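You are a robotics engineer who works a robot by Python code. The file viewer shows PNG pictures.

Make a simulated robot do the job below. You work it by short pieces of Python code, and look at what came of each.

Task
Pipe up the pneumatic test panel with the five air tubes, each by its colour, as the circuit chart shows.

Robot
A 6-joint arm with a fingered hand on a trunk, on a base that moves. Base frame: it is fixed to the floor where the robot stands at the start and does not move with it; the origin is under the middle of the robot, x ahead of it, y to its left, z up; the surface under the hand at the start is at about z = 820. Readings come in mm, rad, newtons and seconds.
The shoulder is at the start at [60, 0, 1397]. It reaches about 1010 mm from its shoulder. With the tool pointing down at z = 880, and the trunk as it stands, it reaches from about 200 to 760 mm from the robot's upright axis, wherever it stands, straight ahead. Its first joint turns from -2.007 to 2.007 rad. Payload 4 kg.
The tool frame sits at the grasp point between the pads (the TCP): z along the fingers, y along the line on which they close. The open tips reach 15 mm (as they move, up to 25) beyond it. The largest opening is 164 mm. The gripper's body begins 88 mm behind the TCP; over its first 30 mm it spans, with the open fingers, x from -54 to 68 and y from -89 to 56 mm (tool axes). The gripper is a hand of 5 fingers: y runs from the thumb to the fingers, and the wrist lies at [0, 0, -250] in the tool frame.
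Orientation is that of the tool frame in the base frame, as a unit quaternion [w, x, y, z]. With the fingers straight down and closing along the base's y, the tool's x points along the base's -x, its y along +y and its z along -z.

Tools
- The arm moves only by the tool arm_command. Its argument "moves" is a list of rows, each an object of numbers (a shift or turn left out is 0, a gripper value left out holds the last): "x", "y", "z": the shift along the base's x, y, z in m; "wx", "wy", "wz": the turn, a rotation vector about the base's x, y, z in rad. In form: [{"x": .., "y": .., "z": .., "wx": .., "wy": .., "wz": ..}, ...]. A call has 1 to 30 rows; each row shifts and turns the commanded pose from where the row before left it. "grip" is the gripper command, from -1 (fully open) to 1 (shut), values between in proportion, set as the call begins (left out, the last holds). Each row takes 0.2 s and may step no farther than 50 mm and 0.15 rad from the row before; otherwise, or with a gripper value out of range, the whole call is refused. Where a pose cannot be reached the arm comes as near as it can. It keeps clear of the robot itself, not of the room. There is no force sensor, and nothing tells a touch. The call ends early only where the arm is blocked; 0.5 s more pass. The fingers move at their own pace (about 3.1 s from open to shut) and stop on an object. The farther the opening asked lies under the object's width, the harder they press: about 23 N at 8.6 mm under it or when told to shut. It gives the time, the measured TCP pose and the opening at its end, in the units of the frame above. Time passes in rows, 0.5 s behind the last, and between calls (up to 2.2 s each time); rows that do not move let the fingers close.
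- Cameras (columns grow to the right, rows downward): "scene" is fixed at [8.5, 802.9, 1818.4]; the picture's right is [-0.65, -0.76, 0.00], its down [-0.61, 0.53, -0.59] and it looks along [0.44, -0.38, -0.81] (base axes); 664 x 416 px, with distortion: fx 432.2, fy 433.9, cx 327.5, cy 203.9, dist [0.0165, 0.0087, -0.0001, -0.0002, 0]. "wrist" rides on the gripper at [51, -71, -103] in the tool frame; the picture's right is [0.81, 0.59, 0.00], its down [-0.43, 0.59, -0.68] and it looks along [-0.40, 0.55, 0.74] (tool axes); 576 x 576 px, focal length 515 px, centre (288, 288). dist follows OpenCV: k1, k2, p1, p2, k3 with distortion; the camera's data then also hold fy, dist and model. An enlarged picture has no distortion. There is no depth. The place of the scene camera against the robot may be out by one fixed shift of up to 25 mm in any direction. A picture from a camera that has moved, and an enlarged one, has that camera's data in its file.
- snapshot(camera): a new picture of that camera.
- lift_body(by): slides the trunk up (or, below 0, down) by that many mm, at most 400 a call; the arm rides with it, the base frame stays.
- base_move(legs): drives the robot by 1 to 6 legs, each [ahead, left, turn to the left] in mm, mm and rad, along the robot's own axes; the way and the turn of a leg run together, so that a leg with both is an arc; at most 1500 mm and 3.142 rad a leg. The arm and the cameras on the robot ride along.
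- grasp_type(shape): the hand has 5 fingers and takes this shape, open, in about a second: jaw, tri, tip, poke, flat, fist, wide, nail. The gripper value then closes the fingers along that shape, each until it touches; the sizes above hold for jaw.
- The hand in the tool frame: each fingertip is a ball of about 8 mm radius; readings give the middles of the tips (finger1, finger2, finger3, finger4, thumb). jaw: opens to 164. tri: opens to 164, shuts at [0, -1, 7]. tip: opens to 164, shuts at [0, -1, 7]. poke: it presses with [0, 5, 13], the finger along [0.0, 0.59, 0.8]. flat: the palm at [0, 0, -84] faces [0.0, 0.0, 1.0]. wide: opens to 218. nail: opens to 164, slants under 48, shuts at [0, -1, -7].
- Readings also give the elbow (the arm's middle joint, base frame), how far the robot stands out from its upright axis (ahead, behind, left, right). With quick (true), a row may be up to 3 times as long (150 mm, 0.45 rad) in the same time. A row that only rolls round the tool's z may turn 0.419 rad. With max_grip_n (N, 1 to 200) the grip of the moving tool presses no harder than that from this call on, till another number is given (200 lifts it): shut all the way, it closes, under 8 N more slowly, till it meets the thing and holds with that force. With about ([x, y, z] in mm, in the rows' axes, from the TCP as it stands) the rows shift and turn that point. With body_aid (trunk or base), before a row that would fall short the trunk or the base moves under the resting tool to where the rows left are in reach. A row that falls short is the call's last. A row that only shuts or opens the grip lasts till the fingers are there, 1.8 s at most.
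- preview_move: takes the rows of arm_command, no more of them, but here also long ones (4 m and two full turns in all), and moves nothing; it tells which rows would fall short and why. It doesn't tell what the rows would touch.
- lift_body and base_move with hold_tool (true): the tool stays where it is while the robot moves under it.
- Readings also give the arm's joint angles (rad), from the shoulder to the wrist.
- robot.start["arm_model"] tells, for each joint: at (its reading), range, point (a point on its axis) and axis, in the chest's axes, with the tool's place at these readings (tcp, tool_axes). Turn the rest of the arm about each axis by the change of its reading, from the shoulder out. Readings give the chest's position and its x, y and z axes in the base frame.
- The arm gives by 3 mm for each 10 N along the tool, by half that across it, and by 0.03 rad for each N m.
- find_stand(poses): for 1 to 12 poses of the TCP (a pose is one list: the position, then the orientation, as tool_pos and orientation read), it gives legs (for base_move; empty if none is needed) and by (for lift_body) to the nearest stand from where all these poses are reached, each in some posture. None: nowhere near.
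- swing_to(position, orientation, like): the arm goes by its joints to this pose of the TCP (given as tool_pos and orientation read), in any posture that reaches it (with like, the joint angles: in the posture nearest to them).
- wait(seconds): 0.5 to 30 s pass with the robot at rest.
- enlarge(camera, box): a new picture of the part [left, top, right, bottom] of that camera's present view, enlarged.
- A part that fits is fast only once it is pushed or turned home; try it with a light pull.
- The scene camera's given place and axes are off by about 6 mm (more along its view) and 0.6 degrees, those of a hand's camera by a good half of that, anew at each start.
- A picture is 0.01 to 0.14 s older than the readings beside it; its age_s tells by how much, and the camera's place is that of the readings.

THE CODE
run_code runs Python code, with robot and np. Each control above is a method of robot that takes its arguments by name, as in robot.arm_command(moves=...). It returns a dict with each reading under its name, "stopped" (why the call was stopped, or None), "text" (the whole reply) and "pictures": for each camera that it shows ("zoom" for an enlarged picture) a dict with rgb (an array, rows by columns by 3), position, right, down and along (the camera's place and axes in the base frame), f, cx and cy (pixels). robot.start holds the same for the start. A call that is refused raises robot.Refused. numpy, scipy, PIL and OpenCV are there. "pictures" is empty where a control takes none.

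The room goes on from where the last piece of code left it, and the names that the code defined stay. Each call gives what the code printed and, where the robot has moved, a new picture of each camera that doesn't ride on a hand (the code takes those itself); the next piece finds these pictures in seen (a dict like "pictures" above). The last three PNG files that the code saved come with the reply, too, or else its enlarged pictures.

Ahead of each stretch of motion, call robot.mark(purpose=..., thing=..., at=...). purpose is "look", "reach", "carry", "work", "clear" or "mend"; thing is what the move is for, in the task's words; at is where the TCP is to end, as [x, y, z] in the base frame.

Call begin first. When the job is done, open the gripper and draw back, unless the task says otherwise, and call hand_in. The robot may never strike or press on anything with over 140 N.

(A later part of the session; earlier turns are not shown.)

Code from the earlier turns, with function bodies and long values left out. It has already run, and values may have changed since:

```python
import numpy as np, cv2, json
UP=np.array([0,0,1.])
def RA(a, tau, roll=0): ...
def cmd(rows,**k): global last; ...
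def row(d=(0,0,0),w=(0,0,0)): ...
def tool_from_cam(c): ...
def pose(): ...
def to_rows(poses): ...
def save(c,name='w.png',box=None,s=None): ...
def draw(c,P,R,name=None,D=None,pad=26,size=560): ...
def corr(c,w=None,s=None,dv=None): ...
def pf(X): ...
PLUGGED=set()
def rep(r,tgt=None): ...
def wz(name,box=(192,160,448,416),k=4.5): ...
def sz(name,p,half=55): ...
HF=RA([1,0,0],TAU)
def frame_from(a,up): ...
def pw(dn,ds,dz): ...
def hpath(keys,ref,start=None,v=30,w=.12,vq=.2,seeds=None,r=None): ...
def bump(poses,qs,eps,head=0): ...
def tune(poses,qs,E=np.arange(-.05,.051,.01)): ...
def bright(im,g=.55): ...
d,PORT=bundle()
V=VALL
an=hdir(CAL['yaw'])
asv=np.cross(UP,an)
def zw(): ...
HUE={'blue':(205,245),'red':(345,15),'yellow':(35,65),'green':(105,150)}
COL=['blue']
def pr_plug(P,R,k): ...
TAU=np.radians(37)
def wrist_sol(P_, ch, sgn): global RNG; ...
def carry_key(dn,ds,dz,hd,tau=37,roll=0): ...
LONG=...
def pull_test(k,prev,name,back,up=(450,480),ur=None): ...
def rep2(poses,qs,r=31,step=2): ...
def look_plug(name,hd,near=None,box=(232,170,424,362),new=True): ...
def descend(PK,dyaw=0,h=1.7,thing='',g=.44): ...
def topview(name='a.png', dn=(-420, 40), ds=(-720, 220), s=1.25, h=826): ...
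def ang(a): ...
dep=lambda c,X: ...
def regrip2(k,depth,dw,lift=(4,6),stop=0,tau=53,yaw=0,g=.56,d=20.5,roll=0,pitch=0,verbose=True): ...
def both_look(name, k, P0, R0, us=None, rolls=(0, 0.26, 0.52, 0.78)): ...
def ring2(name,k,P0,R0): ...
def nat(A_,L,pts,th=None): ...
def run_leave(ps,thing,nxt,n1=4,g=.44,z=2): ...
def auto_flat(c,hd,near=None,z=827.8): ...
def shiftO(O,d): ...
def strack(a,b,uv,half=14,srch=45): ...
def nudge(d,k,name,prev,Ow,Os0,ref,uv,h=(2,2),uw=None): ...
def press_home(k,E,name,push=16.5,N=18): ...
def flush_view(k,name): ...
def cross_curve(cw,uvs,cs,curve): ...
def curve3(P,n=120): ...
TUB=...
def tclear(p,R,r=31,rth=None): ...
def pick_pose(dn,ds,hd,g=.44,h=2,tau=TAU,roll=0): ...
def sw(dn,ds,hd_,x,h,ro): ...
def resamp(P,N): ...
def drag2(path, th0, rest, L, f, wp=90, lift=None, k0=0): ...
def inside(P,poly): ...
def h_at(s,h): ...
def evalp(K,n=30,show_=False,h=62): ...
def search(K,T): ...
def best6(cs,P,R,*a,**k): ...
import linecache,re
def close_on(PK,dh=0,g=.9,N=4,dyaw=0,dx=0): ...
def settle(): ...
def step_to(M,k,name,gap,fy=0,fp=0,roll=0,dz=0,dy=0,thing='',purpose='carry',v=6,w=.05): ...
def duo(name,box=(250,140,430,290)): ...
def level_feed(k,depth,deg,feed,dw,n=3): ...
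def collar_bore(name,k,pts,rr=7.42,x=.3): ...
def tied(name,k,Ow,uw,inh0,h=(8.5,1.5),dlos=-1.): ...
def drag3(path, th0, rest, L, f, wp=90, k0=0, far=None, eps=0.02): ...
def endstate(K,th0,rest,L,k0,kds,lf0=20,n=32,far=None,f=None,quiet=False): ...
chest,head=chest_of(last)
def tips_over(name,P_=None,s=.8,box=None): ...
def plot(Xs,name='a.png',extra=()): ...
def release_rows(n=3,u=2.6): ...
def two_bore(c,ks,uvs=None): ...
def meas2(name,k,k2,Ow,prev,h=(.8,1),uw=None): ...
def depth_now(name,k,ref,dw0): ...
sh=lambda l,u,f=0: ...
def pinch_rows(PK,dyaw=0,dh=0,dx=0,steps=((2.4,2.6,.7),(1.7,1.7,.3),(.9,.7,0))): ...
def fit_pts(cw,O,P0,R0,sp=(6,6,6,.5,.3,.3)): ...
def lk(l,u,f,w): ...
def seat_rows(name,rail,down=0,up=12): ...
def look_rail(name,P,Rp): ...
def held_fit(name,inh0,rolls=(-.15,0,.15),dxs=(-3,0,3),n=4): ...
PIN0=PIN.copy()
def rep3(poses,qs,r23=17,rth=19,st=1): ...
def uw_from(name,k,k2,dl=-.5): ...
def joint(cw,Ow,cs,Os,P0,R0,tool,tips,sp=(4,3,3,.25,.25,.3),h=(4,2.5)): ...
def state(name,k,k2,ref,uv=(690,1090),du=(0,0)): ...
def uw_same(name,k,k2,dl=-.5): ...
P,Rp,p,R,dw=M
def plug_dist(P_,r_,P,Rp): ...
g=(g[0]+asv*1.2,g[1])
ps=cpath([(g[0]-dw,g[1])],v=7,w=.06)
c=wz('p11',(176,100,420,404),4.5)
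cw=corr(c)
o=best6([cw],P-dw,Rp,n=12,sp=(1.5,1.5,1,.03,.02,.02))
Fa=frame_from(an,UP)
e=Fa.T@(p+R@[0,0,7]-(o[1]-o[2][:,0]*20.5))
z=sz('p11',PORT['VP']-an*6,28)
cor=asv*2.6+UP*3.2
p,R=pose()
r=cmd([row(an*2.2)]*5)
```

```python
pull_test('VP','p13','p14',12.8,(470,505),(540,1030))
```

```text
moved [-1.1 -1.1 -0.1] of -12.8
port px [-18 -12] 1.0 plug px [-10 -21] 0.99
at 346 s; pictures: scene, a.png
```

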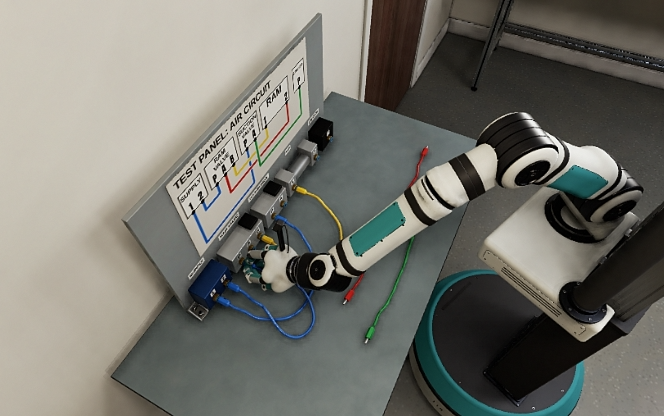

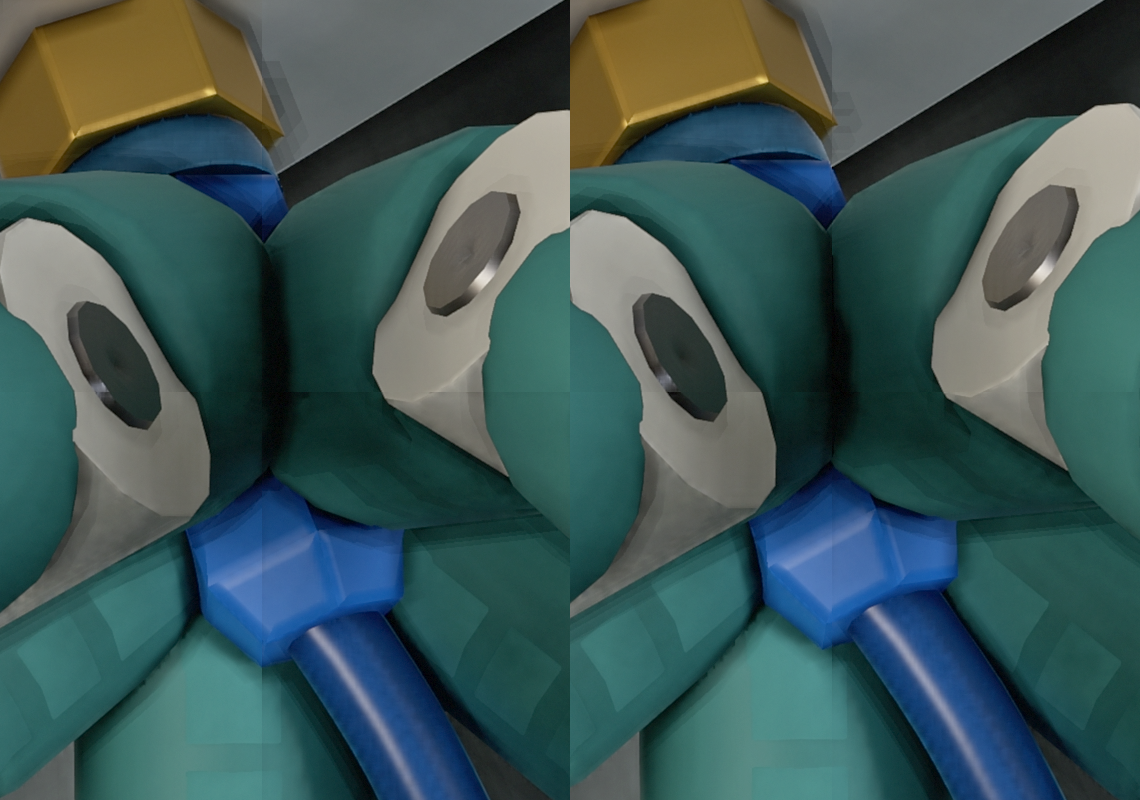

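```python
PLUGGED.add('VP');PIN=PIN0.copy();topview('b.png')
for nm,(dn,ds) in(('red',(-255,-178)),('green',(-335,-113))):
    for tau in(37,):
        g_=pick_pose(dn,ds,89,h=2,tau=np.radians(tau));print(nm,[wrist_sol(g_,chest,sg).round(2).tolist() for sg in(1,-1)])
for k in('VA','SA'):
    for tau in(37,47,53): g_=carry_key(-30,pf(PORT[k])[0][1],0,0,tau);print(k,tau,wrist_sol(g_,chest,-1).round(2))
```

```text
red [[-0.88, 0.49, 0.0, 2.05, 1.18, 0.6, 1.07], [-0.88, 0.49, 0.0, 2.05, 4.33, -0.6, 4.22]]
green [[-1.1, 0.44, 0.0, 2.14, 1.37, 0.47, 1.07], [-1.1, 0.44, 0.0, 2.14, 4.52, -0.47, 4.21]]
VA 37 [-1.05  0.77  0.    1.43  2.35 -0.56  1.28]
VA 47 [-1.09  0.75  0.    1.55  1.86 -0.52  1.77]
VA 53 [-1.11  0.75  0.    1.6   1.58 -0.56  2.05]
SA 37 [-0.83  0.58  0.    1.76  2.21 -0.34  1.27]
SA 47 [-0.86  0.57  0.    1.88  1.4  -0.35  2.09]
SA 53 [-0.88  0.58  0.    1.93  1.07 -0.45  2.43]
at 346 s; pictures: b.png
```

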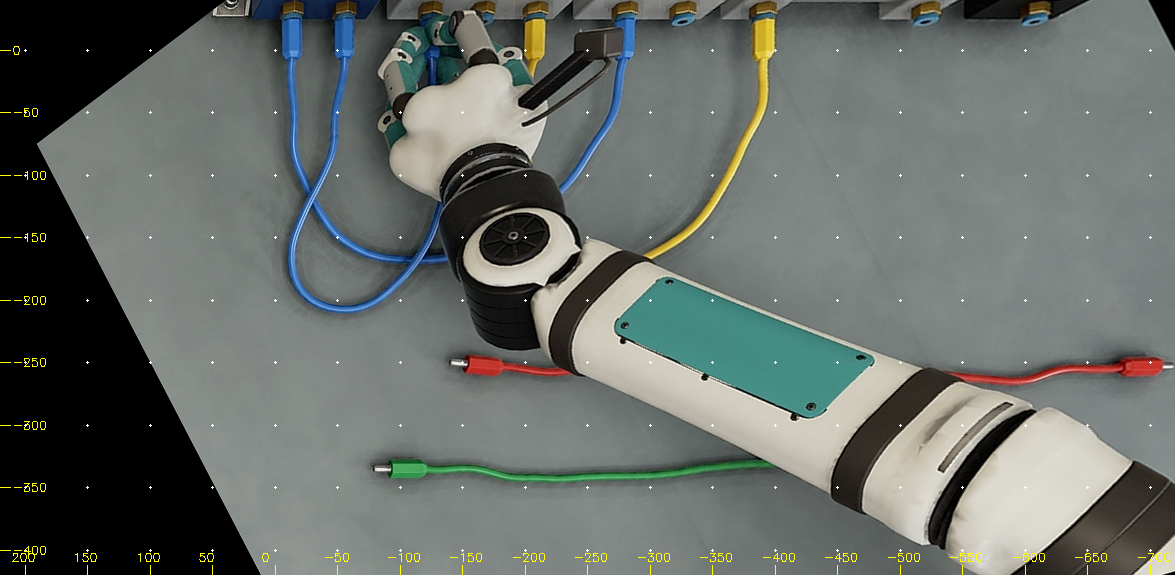

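```python
import inspect,types
names=[n for n,v in list(globals().items()) if isinstance(v,types.FunctionType)]
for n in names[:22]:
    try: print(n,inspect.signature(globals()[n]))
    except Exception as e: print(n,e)
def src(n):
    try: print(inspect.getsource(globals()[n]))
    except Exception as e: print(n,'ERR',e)
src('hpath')
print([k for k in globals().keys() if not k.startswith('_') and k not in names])
```

```text
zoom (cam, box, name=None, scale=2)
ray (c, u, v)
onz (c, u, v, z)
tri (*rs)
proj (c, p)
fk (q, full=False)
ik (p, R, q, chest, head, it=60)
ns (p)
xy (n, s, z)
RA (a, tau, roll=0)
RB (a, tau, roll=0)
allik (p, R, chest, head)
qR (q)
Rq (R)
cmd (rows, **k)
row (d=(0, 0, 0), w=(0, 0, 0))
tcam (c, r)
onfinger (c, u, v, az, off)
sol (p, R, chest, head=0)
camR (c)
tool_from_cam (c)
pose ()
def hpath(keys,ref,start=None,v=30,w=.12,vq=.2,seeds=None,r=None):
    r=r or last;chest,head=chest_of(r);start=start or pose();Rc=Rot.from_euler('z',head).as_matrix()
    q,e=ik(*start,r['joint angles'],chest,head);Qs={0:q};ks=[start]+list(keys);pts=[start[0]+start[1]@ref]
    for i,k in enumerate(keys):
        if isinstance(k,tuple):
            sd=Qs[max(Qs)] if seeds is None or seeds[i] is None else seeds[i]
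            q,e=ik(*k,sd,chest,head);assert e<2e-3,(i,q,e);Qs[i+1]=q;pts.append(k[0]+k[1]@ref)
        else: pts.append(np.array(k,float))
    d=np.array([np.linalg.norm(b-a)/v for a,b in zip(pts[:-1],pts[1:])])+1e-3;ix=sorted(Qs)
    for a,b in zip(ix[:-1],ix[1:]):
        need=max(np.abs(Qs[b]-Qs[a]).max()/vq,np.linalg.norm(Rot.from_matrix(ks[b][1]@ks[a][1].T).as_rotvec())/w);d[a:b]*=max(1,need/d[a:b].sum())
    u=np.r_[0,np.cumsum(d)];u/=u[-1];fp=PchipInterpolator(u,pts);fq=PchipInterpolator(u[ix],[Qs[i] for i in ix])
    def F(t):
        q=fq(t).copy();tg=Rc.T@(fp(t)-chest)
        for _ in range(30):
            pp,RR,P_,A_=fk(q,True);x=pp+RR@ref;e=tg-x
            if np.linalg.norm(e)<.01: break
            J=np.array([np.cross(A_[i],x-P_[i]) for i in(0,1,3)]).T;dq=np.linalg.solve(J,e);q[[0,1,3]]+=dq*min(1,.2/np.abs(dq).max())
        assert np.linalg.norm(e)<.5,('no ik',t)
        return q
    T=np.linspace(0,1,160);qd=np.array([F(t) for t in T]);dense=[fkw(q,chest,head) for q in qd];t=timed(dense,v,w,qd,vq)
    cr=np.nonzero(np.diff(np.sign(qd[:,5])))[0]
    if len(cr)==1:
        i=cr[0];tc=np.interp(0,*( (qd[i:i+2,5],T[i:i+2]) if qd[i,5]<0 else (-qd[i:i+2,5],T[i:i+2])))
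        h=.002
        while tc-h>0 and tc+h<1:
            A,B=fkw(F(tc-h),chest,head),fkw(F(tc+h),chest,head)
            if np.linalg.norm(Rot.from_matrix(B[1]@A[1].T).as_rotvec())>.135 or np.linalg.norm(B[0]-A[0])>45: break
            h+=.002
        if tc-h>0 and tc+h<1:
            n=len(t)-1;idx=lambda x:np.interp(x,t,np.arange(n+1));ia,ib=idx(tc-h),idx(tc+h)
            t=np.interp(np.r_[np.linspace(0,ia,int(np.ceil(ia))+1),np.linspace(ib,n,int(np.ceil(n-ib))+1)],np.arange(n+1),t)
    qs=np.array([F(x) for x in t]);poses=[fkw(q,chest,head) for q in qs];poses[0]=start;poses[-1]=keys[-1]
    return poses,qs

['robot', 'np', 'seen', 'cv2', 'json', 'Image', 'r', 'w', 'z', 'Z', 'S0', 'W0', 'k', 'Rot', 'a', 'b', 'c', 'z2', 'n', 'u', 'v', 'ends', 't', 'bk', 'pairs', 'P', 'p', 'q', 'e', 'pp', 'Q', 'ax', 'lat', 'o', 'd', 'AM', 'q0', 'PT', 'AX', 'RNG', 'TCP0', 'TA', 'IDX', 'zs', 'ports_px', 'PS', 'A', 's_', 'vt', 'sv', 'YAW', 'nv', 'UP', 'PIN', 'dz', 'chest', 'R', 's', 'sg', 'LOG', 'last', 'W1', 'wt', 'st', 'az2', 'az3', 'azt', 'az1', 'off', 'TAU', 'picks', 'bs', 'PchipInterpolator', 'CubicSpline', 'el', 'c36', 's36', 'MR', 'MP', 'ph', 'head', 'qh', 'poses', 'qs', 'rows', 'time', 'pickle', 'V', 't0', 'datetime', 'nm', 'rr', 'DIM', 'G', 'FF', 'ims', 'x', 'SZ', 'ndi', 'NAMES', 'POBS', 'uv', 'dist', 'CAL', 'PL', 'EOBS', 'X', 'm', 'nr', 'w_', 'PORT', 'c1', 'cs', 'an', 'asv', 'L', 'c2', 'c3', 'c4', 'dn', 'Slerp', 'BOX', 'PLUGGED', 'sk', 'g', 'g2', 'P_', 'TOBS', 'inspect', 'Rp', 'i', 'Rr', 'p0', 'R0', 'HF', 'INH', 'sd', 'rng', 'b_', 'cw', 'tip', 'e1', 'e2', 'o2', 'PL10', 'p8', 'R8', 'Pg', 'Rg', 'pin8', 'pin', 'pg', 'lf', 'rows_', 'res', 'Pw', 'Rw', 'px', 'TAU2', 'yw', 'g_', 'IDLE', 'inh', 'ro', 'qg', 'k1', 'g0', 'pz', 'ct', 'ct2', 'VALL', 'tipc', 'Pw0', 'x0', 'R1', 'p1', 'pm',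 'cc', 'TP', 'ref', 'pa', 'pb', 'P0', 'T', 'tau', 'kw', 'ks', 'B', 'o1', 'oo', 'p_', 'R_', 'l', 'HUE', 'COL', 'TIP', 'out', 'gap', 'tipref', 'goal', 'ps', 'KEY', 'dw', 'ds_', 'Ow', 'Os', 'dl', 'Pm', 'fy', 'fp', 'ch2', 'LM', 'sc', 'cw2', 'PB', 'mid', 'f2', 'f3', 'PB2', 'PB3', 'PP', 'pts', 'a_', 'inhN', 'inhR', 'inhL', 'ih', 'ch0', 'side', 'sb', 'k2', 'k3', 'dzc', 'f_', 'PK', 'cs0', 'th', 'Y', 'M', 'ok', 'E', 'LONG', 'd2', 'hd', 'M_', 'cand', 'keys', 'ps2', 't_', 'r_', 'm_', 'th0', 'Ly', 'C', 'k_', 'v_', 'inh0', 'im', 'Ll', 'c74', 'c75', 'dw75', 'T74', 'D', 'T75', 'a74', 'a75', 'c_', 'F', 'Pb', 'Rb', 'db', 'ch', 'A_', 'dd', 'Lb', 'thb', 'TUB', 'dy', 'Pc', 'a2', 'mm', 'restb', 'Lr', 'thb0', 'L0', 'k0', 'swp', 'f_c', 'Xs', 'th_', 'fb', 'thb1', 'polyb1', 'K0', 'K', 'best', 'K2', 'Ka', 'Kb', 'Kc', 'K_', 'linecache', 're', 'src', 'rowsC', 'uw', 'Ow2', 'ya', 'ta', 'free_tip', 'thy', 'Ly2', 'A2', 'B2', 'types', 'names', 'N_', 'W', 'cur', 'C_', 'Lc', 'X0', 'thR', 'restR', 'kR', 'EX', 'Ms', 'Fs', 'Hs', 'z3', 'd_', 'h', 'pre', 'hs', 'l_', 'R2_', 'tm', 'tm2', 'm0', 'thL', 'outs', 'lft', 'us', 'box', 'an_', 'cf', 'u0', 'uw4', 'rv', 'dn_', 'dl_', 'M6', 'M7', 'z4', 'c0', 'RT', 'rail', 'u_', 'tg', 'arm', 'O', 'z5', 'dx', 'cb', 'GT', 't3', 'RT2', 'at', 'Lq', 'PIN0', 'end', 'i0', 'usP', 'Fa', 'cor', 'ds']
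at 346 s; pictures: none, as the robot has not moved
```

```python
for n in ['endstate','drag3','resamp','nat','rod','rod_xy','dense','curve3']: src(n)
print(TUB.keys(),[np.array(v).shape for v in TUB.values()]);print(LONG);print(PIN,PIN0,HUE,COL)
c=topview('b.png')
```

```text
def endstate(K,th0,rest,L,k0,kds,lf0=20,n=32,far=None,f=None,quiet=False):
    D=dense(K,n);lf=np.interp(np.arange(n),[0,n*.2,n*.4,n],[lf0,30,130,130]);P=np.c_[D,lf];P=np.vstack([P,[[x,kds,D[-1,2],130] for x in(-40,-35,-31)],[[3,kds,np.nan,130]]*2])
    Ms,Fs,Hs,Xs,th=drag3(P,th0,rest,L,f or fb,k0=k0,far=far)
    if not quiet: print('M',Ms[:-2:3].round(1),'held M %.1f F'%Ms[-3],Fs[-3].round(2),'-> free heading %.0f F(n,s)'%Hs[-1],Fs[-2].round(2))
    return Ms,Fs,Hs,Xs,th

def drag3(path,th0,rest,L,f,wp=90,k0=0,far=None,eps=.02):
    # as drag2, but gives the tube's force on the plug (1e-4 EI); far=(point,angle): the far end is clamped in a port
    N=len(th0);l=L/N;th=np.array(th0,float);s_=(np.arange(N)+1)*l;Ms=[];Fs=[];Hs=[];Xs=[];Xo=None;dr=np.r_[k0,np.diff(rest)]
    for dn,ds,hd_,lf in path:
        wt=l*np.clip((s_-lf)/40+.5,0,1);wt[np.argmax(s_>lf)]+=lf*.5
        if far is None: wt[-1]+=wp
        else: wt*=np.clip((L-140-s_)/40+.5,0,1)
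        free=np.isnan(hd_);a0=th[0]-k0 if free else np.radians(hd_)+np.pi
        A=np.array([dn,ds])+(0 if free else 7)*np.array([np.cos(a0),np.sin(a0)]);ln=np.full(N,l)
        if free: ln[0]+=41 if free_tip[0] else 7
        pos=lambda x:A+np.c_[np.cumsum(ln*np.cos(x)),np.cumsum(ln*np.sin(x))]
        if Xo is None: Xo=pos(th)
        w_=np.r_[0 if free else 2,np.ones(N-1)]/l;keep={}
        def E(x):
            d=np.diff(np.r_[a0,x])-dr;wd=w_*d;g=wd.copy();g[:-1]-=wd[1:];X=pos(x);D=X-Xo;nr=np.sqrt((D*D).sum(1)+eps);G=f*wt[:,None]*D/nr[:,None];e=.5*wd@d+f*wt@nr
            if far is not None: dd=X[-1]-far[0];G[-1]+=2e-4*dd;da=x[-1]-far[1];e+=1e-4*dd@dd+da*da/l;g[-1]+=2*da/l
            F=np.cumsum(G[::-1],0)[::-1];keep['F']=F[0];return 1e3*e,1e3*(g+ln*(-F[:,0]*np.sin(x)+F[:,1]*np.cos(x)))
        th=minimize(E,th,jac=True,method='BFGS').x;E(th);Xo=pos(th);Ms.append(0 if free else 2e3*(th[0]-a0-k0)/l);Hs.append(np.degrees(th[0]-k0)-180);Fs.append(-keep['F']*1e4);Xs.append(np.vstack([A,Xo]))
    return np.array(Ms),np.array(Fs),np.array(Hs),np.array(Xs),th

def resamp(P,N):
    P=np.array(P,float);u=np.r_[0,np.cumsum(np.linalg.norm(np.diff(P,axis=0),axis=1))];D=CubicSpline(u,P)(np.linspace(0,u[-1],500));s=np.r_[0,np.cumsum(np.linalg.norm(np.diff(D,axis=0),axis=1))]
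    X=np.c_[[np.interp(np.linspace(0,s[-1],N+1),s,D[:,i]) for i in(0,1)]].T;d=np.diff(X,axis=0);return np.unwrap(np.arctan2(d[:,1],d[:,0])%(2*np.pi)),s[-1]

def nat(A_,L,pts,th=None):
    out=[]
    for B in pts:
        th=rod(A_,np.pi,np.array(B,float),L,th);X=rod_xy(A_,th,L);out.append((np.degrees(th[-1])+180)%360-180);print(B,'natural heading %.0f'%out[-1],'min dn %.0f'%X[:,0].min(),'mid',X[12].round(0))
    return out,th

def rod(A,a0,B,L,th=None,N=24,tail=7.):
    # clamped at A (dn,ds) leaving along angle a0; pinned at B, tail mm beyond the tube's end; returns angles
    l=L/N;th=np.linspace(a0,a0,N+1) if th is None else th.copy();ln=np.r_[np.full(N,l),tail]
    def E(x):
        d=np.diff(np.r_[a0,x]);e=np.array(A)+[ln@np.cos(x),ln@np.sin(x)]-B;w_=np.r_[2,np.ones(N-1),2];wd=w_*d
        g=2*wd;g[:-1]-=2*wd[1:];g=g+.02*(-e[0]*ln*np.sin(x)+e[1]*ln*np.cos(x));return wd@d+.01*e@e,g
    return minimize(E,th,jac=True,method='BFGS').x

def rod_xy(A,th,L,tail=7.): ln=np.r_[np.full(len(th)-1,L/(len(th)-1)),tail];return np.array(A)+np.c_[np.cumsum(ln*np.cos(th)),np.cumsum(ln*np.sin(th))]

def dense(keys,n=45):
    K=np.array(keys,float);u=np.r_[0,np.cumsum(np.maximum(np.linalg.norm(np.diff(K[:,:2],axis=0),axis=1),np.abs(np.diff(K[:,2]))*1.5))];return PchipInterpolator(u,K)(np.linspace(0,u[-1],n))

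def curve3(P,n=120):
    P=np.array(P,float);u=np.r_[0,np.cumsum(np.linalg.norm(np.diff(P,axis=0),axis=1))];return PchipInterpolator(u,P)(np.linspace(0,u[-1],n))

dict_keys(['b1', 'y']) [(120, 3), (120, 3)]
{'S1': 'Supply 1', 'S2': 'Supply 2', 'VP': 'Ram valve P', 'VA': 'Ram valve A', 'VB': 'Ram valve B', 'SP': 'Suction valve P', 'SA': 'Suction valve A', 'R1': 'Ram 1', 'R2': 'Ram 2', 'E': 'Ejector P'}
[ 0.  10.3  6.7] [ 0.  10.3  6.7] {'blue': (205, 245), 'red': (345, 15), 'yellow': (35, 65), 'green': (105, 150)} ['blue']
at 346 s; pictures: b.png
```

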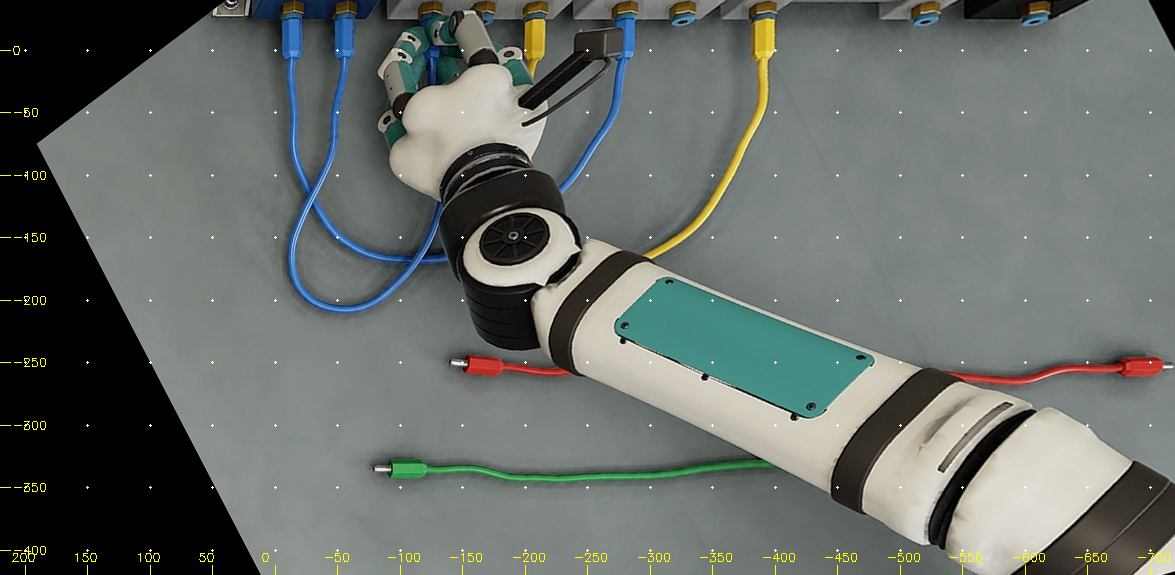

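```python
kk=[k for k in linecache.cache if not k.endswith('.py')];print(len(kk),kk[:3],kk[-5:])
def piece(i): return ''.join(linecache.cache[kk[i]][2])
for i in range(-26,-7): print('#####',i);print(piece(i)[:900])
```

```text
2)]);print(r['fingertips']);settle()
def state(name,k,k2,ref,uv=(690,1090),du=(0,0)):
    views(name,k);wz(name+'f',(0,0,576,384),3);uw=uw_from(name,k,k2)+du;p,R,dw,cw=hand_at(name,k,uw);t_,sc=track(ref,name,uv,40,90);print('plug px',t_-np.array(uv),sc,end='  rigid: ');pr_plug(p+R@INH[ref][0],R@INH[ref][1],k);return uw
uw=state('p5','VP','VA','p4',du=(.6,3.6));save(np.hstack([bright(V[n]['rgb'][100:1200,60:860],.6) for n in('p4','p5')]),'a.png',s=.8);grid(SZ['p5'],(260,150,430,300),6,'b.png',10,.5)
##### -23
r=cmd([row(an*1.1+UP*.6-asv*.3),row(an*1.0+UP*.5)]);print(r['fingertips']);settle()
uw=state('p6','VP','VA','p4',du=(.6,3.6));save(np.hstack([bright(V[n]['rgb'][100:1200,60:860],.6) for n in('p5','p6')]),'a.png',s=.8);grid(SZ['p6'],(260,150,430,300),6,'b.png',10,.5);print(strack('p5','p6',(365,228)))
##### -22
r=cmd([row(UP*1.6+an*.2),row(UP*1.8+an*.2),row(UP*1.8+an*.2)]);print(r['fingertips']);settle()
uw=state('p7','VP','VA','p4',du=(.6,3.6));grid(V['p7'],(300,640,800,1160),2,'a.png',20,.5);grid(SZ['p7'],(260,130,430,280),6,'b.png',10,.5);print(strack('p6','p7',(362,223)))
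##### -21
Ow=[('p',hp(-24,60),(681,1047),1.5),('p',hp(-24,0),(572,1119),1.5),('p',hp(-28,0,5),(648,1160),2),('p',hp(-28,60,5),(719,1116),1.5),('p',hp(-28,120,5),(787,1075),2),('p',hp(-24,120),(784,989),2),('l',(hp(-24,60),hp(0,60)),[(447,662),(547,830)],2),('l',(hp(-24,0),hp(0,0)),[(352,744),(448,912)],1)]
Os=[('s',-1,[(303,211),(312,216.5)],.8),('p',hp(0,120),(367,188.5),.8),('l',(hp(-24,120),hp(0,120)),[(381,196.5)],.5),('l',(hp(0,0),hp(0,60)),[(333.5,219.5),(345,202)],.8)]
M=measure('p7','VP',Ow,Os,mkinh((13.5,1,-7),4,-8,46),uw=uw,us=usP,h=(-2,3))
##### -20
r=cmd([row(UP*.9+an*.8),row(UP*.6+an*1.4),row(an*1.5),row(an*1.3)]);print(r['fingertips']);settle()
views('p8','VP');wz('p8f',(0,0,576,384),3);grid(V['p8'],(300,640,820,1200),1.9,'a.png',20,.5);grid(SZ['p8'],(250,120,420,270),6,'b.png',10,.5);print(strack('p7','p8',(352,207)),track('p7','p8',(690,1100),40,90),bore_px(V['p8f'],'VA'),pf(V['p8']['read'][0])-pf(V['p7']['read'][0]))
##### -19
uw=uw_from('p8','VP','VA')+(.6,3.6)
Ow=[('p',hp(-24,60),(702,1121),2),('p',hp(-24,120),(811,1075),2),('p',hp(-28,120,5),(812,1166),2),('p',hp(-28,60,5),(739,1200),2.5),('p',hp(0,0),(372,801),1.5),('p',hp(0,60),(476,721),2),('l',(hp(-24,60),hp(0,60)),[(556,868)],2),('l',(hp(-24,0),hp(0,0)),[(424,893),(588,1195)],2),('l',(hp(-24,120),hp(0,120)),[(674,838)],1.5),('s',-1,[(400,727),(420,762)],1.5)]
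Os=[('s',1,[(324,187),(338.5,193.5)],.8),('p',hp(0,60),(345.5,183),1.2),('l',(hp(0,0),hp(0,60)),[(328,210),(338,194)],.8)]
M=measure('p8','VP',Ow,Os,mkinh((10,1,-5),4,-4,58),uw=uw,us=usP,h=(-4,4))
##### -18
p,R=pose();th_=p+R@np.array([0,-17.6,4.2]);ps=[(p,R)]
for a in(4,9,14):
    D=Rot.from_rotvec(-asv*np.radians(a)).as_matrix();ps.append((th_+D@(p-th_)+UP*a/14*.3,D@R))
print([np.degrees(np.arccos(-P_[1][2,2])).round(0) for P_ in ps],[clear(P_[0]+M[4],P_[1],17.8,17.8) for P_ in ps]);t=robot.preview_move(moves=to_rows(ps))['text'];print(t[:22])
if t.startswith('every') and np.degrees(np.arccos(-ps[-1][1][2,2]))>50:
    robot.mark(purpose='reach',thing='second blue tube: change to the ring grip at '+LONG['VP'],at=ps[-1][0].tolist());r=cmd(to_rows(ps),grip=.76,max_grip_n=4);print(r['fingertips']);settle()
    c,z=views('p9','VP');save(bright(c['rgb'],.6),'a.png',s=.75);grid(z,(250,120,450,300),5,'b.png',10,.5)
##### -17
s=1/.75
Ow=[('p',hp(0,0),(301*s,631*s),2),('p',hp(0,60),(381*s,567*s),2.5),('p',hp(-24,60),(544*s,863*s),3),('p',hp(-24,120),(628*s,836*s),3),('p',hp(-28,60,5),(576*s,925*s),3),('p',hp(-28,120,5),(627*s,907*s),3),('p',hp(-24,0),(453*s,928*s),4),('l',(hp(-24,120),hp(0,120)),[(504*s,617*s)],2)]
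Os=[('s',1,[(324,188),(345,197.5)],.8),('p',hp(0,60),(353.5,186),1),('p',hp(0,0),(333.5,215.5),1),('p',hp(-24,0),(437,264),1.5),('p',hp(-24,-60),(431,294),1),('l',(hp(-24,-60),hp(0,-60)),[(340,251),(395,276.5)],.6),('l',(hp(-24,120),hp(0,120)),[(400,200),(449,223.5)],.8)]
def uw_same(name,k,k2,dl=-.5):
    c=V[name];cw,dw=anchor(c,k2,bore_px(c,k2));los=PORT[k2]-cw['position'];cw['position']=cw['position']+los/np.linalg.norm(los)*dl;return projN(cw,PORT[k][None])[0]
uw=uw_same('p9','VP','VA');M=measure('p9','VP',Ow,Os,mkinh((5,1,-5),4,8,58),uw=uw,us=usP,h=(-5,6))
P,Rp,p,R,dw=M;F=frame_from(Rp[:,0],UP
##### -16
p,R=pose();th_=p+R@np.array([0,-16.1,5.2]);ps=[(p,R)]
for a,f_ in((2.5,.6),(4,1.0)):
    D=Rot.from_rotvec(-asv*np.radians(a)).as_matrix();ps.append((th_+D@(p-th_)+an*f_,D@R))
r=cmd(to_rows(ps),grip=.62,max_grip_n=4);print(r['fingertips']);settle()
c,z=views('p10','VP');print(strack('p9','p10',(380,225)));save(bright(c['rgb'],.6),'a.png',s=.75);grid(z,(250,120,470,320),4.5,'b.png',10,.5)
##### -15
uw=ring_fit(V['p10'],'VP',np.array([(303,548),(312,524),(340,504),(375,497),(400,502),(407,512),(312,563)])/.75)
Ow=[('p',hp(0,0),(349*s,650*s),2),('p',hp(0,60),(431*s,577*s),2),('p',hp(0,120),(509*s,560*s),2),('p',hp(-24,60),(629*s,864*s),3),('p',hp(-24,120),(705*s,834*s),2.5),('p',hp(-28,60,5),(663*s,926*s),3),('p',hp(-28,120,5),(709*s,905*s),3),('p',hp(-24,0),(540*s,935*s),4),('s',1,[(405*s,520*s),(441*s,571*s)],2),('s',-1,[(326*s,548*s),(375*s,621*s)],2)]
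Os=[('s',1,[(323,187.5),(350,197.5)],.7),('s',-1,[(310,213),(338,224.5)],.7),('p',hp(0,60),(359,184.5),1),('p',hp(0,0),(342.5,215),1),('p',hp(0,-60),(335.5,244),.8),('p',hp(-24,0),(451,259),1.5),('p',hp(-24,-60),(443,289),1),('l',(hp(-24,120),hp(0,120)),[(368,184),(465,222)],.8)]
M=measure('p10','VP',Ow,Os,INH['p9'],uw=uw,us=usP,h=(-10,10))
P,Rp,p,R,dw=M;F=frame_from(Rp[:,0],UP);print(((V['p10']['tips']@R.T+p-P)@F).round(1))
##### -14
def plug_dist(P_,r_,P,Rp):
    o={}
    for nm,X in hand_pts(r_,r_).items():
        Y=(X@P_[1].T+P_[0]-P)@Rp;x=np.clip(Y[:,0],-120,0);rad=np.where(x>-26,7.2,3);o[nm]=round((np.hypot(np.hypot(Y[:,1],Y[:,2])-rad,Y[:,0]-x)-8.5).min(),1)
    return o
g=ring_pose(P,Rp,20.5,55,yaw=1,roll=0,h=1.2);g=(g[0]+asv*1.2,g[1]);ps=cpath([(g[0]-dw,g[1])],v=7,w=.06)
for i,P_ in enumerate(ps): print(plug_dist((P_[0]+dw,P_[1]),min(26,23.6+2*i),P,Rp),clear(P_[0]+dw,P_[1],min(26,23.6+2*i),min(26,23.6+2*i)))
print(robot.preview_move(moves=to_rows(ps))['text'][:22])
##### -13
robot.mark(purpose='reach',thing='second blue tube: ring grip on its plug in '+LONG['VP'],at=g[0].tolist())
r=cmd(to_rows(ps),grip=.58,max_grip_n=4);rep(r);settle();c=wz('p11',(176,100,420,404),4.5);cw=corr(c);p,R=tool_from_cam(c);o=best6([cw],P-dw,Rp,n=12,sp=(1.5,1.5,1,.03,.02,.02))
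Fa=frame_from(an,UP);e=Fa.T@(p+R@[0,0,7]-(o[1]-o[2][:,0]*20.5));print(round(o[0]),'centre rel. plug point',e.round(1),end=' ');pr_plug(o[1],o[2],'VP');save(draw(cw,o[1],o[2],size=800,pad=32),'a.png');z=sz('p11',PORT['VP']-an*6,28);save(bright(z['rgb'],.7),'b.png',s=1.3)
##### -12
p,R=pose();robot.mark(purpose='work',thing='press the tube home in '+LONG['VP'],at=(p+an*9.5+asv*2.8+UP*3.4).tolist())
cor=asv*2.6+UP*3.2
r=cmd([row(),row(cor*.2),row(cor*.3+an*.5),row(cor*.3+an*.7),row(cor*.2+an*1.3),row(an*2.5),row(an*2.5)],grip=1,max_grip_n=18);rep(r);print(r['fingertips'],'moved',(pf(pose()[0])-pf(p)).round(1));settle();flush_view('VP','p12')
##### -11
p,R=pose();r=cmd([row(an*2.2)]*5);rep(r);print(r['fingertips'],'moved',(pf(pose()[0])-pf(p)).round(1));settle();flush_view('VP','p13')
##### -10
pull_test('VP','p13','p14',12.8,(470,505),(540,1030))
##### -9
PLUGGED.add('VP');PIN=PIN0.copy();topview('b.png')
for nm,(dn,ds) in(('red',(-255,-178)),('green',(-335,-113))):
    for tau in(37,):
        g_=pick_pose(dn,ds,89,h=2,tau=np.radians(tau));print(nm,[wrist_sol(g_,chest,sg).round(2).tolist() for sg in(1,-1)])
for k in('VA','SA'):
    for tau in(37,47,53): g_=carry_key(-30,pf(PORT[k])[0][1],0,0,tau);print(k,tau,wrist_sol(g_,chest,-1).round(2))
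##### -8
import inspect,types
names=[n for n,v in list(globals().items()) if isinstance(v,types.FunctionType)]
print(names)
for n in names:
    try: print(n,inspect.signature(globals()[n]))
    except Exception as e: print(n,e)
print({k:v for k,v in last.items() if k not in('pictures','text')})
at 346 s; pictures: none, as the robot has not moved
```

```python
kk=[k for k in linecache.cache if not k.endswith('.py')];print(len(kk))
import re
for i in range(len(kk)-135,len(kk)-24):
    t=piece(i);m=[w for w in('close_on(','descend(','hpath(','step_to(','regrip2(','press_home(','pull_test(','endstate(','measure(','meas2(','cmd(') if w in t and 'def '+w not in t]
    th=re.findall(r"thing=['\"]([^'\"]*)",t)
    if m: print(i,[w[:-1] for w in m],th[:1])
```

```text
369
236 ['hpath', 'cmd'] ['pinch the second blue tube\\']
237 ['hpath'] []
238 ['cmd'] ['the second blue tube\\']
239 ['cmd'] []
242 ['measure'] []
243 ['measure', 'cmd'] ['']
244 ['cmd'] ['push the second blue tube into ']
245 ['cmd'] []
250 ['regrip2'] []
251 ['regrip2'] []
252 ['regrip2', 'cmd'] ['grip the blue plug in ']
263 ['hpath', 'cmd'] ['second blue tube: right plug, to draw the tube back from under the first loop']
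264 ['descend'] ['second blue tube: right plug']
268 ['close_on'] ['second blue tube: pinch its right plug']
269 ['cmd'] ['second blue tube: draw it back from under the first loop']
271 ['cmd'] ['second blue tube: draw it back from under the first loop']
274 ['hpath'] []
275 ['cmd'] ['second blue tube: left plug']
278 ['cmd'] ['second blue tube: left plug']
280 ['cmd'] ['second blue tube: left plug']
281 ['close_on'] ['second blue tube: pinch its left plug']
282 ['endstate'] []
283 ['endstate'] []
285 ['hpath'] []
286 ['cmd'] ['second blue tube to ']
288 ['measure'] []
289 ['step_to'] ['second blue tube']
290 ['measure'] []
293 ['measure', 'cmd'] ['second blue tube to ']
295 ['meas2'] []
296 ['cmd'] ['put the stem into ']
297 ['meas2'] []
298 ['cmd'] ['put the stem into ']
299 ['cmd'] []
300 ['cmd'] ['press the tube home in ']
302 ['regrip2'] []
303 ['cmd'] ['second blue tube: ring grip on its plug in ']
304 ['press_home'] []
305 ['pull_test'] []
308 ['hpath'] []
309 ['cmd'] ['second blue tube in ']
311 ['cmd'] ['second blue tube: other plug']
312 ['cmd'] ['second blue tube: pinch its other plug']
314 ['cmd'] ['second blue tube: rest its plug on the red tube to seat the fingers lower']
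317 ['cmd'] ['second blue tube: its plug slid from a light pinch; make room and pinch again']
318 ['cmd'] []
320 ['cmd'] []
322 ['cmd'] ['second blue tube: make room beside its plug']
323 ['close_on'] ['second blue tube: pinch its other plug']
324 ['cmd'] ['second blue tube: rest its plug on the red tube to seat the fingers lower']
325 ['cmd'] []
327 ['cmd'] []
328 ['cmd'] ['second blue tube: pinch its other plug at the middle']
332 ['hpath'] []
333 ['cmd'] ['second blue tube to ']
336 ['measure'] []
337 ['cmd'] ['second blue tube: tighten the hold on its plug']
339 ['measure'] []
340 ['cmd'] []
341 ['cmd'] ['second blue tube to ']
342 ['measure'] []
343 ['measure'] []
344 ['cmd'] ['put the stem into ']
at 346 s; pictures: none, as the robot has not moved
```

```python
print(TUB['b1'][::12].round(0).tolist());print(TUB['y'][::12].round(0).tolist())
TUB['b2']=curve3([(-28,-40,0),(-100,-31,-5),(-165,-6,-14),(-200,-22,-22),(-206,-52,-25),(-195,-85,-22),(-165,-108,-14),(-110,-116,-6),(-60,-107,-1),(-28,-105,0)])
COL[0]='red'
goal=pick_pose(-253,-176,85,h=23);qg=wrist_sol(goal,chest,1);print(qg.round(2))
p,R=pose();p=p-an*1.5;a_=R@[0,-1,0.];a_[2]=0;a_/=np.linalg.norm(a_)
poses,qs=hpath([(p-an*7+UP*5,R),(p-an*13+UP*20,R),(p-an*30-asv*6+UP*44,RA(a_,np.radians(50))),pw(-150,-150,45),pw(-235,-168,10),goal],np.array([0,0,7.]),start=(p,R),seeds=[None,None,None,None,None,qg],v=34,w=.13,vq=.24)
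rep2(poses,qs,r=24.4,step=1);print([tclear(*P_,24.4 if i<7 else 31)[:3] for i,P_ in enumerate(poses)]);ps=tune(poses,qs,np.arange(-.02,.021,.004))
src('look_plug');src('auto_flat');print(np.degrees(TAU),HF.round(2))
```

```text
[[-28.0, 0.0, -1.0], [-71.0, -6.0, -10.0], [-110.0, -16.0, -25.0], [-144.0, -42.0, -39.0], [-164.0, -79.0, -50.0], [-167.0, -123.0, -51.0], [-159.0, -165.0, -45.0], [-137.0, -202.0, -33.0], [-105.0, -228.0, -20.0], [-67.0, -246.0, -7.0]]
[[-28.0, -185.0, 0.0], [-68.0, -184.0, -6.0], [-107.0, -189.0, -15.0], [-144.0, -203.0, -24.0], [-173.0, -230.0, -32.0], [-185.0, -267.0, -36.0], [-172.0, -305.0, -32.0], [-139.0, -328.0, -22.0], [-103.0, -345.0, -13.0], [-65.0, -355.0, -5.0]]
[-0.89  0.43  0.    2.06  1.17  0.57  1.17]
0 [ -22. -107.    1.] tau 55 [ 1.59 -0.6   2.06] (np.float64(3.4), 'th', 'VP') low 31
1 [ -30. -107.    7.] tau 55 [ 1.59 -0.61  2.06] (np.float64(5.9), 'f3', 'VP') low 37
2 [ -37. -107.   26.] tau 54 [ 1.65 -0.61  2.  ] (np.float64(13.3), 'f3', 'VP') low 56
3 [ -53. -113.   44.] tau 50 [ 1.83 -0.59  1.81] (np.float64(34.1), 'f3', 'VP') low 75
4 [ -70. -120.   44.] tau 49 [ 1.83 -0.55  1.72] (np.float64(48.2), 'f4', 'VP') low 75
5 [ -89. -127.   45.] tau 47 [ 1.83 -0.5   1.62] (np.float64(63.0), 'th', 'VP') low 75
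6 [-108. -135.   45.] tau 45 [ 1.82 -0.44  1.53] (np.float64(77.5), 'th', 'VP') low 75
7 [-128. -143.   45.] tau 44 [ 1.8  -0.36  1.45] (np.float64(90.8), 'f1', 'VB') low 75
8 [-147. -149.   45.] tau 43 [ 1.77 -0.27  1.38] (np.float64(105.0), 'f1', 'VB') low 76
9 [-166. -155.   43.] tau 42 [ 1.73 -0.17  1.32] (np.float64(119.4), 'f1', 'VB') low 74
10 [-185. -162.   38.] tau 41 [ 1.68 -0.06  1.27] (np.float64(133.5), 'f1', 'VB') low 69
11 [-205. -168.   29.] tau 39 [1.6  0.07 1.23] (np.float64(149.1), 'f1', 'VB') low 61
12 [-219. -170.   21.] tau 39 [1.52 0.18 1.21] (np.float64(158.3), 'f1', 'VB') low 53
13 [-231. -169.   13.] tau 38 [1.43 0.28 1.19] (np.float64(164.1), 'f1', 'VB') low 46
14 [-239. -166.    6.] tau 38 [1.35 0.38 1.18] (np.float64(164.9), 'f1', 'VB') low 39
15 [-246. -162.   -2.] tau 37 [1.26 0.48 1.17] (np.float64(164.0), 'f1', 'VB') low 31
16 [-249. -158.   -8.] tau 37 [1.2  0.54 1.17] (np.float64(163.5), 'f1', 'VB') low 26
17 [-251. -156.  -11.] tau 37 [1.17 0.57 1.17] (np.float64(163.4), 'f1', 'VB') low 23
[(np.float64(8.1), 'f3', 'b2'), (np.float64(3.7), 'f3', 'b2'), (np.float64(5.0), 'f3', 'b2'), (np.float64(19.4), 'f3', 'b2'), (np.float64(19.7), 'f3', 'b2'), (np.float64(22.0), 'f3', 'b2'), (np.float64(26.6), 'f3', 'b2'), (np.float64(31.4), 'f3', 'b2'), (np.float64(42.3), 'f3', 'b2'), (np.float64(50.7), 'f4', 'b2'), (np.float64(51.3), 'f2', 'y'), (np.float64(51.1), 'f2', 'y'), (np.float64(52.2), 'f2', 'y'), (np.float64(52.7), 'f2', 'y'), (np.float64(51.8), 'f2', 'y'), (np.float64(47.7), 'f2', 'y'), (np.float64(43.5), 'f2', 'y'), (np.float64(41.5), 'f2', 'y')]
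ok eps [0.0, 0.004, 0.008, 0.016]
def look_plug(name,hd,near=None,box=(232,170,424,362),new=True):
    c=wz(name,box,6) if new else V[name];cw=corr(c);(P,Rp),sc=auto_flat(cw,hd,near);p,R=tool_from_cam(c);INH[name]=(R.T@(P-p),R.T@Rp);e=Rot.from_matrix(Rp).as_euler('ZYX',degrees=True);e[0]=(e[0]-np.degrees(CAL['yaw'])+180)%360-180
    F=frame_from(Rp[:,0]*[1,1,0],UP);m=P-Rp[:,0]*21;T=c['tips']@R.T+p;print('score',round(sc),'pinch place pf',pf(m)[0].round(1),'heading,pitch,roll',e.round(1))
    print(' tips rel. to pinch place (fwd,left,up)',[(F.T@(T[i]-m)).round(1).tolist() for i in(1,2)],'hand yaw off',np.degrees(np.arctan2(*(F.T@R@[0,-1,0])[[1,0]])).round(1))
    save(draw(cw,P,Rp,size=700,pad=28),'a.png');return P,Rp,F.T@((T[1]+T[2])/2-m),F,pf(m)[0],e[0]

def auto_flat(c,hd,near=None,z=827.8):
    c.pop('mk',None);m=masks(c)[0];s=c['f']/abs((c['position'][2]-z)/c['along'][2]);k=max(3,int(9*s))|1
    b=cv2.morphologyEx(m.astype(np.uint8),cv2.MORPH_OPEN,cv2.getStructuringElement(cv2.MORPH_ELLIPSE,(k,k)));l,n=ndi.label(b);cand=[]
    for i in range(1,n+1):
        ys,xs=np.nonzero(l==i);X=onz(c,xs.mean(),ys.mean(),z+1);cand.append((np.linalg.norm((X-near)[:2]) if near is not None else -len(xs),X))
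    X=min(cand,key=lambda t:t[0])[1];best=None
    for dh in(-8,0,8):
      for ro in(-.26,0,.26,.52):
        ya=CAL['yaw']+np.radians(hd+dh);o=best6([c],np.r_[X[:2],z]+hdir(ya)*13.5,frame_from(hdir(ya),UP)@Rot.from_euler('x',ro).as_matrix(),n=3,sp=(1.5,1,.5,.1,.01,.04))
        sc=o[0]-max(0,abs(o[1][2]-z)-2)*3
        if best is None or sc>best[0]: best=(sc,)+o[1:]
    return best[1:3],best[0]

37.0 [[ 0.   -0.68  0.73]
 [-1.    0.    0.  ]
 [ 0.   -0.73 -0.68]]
at 346 s; pictures: scene
```

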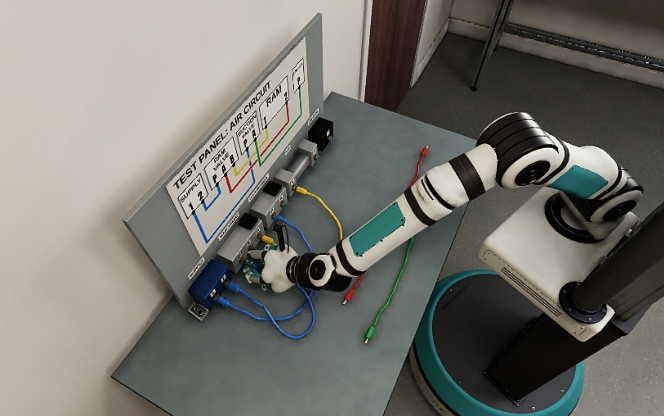

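```python
ps=bump(poses,qs,.004,head);rows=to_rows(ps)
robot.mark(purpose='clear',thing='second blue tube in '+LONG['VP'],at=ps[3][0].tolist())
r=cmd([row()]*3+rows[:3],grip=.58,max_grip_n=4);rep(r,ps[3])
t=robot.preview_move(moves=rows[3:])['text'];print(t[:22])
if r['stopped'] is None and t.startswith('every'):
    robot.mark(purpose='reach',thing='red tube: left plug',at=goal[0].tolist())
    r=cmd(rows[3:],grip=.44);rep(r,goal);settle()
    PK=look_plug('r1',85,near=pw(-252,-170,-48));topview('b.png')
```

```text
t 348.3 stop None tcp [662.7  375.72 925.3 ] cam-tcp [664.73 375.06 925.64] w 34.6 q [-1.169, 0.674, 0.0, 1.595, 1.819, -0.579, 1.831]
 tips [15.0, 20.8, 7.7] [-14.8, 19.5, 6.9] [0.0, -24.7, 6.1]
 err [-0.27  1.41  0.63] rot(mrad) [ 3.84 -1.04  7.91]
every row is in reach

t 351.6 stop None tcp [468.12 330.37 868.  ] cam-tcp [469.71 329.42 869.47] w 45.8 q [-0.894, 0.431, 0.0, 2.07, 1.18, 0.571, 1.162]
 tips [18.2, 25.4, 6.4] [-18.3, 25.0, 7.0] [-0.5, -31.0, 6.1]
 err [-1.15  0.73 -1.5 ] rot(mrad) [-1.8   4.64  1.67]
score 75 pinch place pf [-252.8 -172.2  -48.6] heading,pitch,roll [84.4  0.1 -0.5]
 tips rel. to pinch place (fwd,left,up) [[-3.6, -17.1, 21.3], [-3.4, 19.4, 21.2]] hand yaw off 0.6
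at 352 s; pictures: scene, a.png, b.png
```

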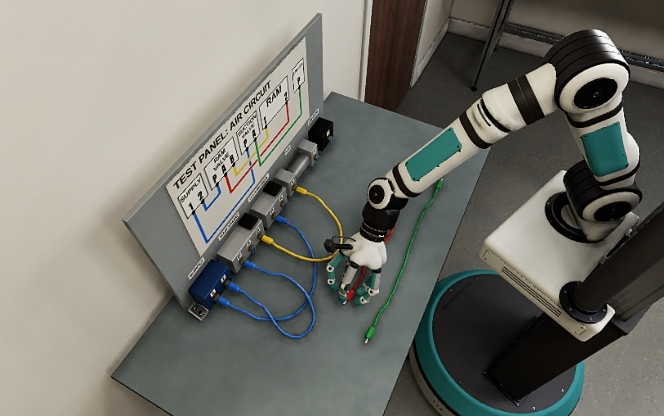

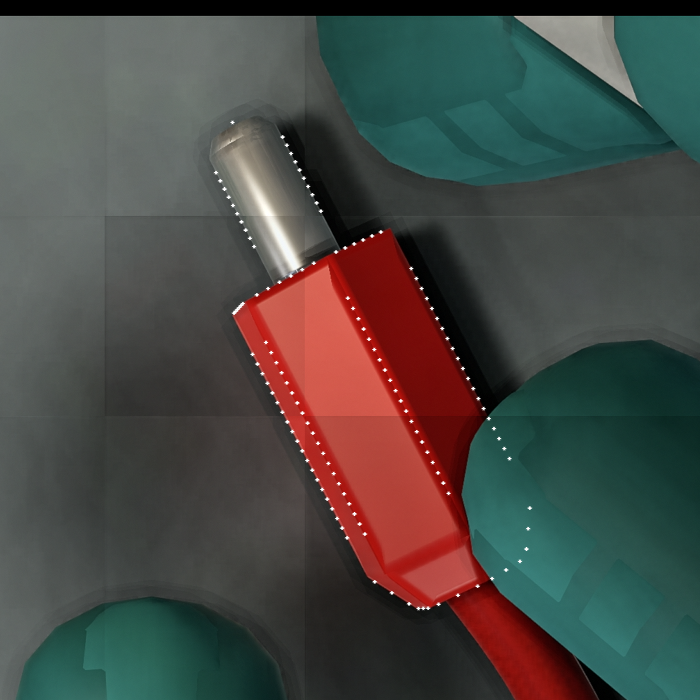

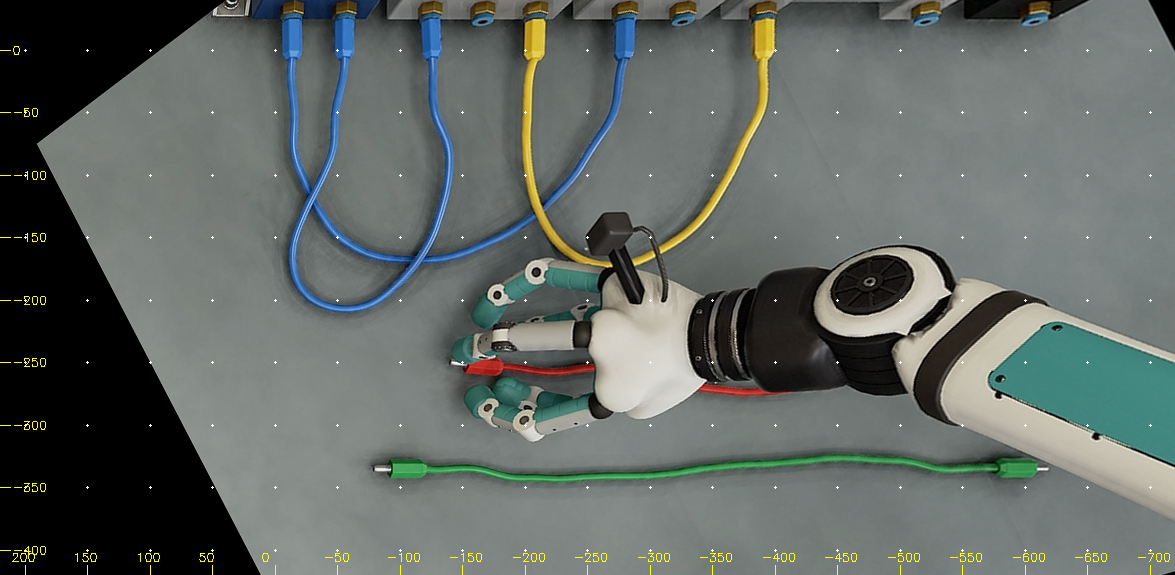

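```python
descend(PK,0,h=1.0,thing='red tube: left plug');settle();print(zw())
PK=look_plug('r2',84.4,near=pw(-252,-165,-48))
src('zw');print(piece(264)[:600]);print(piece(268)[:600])
```

```text
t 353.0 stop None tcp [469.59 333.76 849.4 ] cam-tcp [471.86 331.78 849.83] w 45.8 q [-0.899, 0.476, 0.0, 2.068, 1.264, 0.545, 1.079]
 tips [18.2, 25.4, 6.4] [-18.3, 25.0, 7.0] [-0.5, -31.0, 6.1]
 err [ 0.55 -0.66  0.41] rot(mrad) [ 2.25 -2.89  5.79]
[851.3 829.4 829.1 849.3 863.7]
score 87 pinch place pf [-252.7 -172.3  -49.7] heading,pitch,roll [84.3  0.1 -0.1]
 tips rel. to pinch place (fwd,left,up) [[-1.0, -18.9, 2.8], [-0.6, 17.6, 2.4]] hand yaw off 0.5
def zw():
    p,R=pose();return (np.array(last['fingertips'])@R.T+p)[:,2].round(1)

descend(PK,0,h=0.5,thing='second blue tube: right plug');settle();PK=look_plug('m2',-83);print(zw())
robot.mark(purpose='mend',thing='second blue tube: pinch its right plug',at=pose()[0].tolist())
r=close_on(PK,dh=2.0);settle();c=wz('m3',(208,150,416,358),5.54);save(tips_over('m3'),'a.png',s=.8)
at 353 s; pictures: scene, a.png
```

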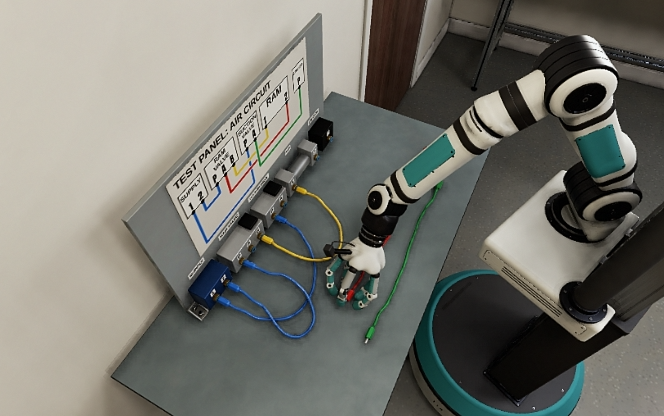

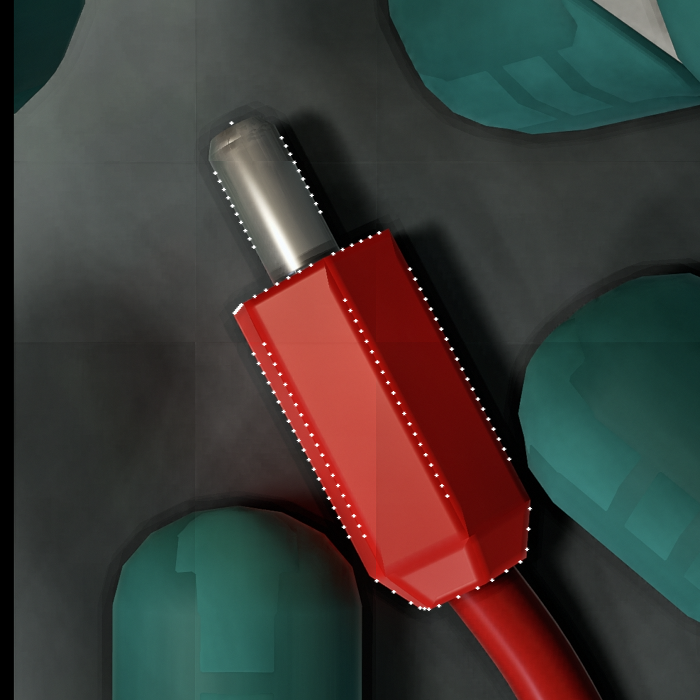

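```python
robot.mark(purpose='reach',thing='red tube: pinch its left plug',at=pose()[0].tolist())
r=close_on(PK,dh=.8,dx=.5);settle();c=wz('r3',(208,150,416,358),5.54)
p,R=tool_from_cam(c);ih=held_fit('r3',(R.T@(PK[0]-p),R.T@PK[1]),rolls=(0,),dxs=(0,),n=8)
save(np.hstack([bright(V[n]['rgb'],.6) for n in('m8','r3')]),'b.png',s=.6)
```

```text
t 354.4 stop None tcp [469.05 324.39 839.6 ] cam-tcp [469.91 323.84 842.21] w 13.2 q [-0.883, 0.487, 0.0, 2.082, 1.297, 0.545, 1.026]
 tips [13.5, 10.1, 5.5] [-12.7, 9.3, 7.2] [0.0, -11.6, 6.3]
[[11.0, -4.5, 3.9], [13.5, 10.1, 5.5], [-12.7, 9.3, 7.2], [-8.8, -2.4, 5.8], [0.0, -11.6, 6.3]] [841.8 831.7 830.8 839.  844.2]
score 19
front(level frame) [ 18.03   4.4  -24.76] tip [ 31.16   6.08 -27.4 ] yaw,pitch(down+),roll [ 7.31 11.3  -1.03]
   finger 1 in plug frame [-25.22 -15.25   8.58]
   finger 2 in plug frame [-20.1   10.5    9.48]
   finger 4 in plug frame [-11.58  -4.15  27.13]
at 354 s; pictures: scene, a.png, b.png
```

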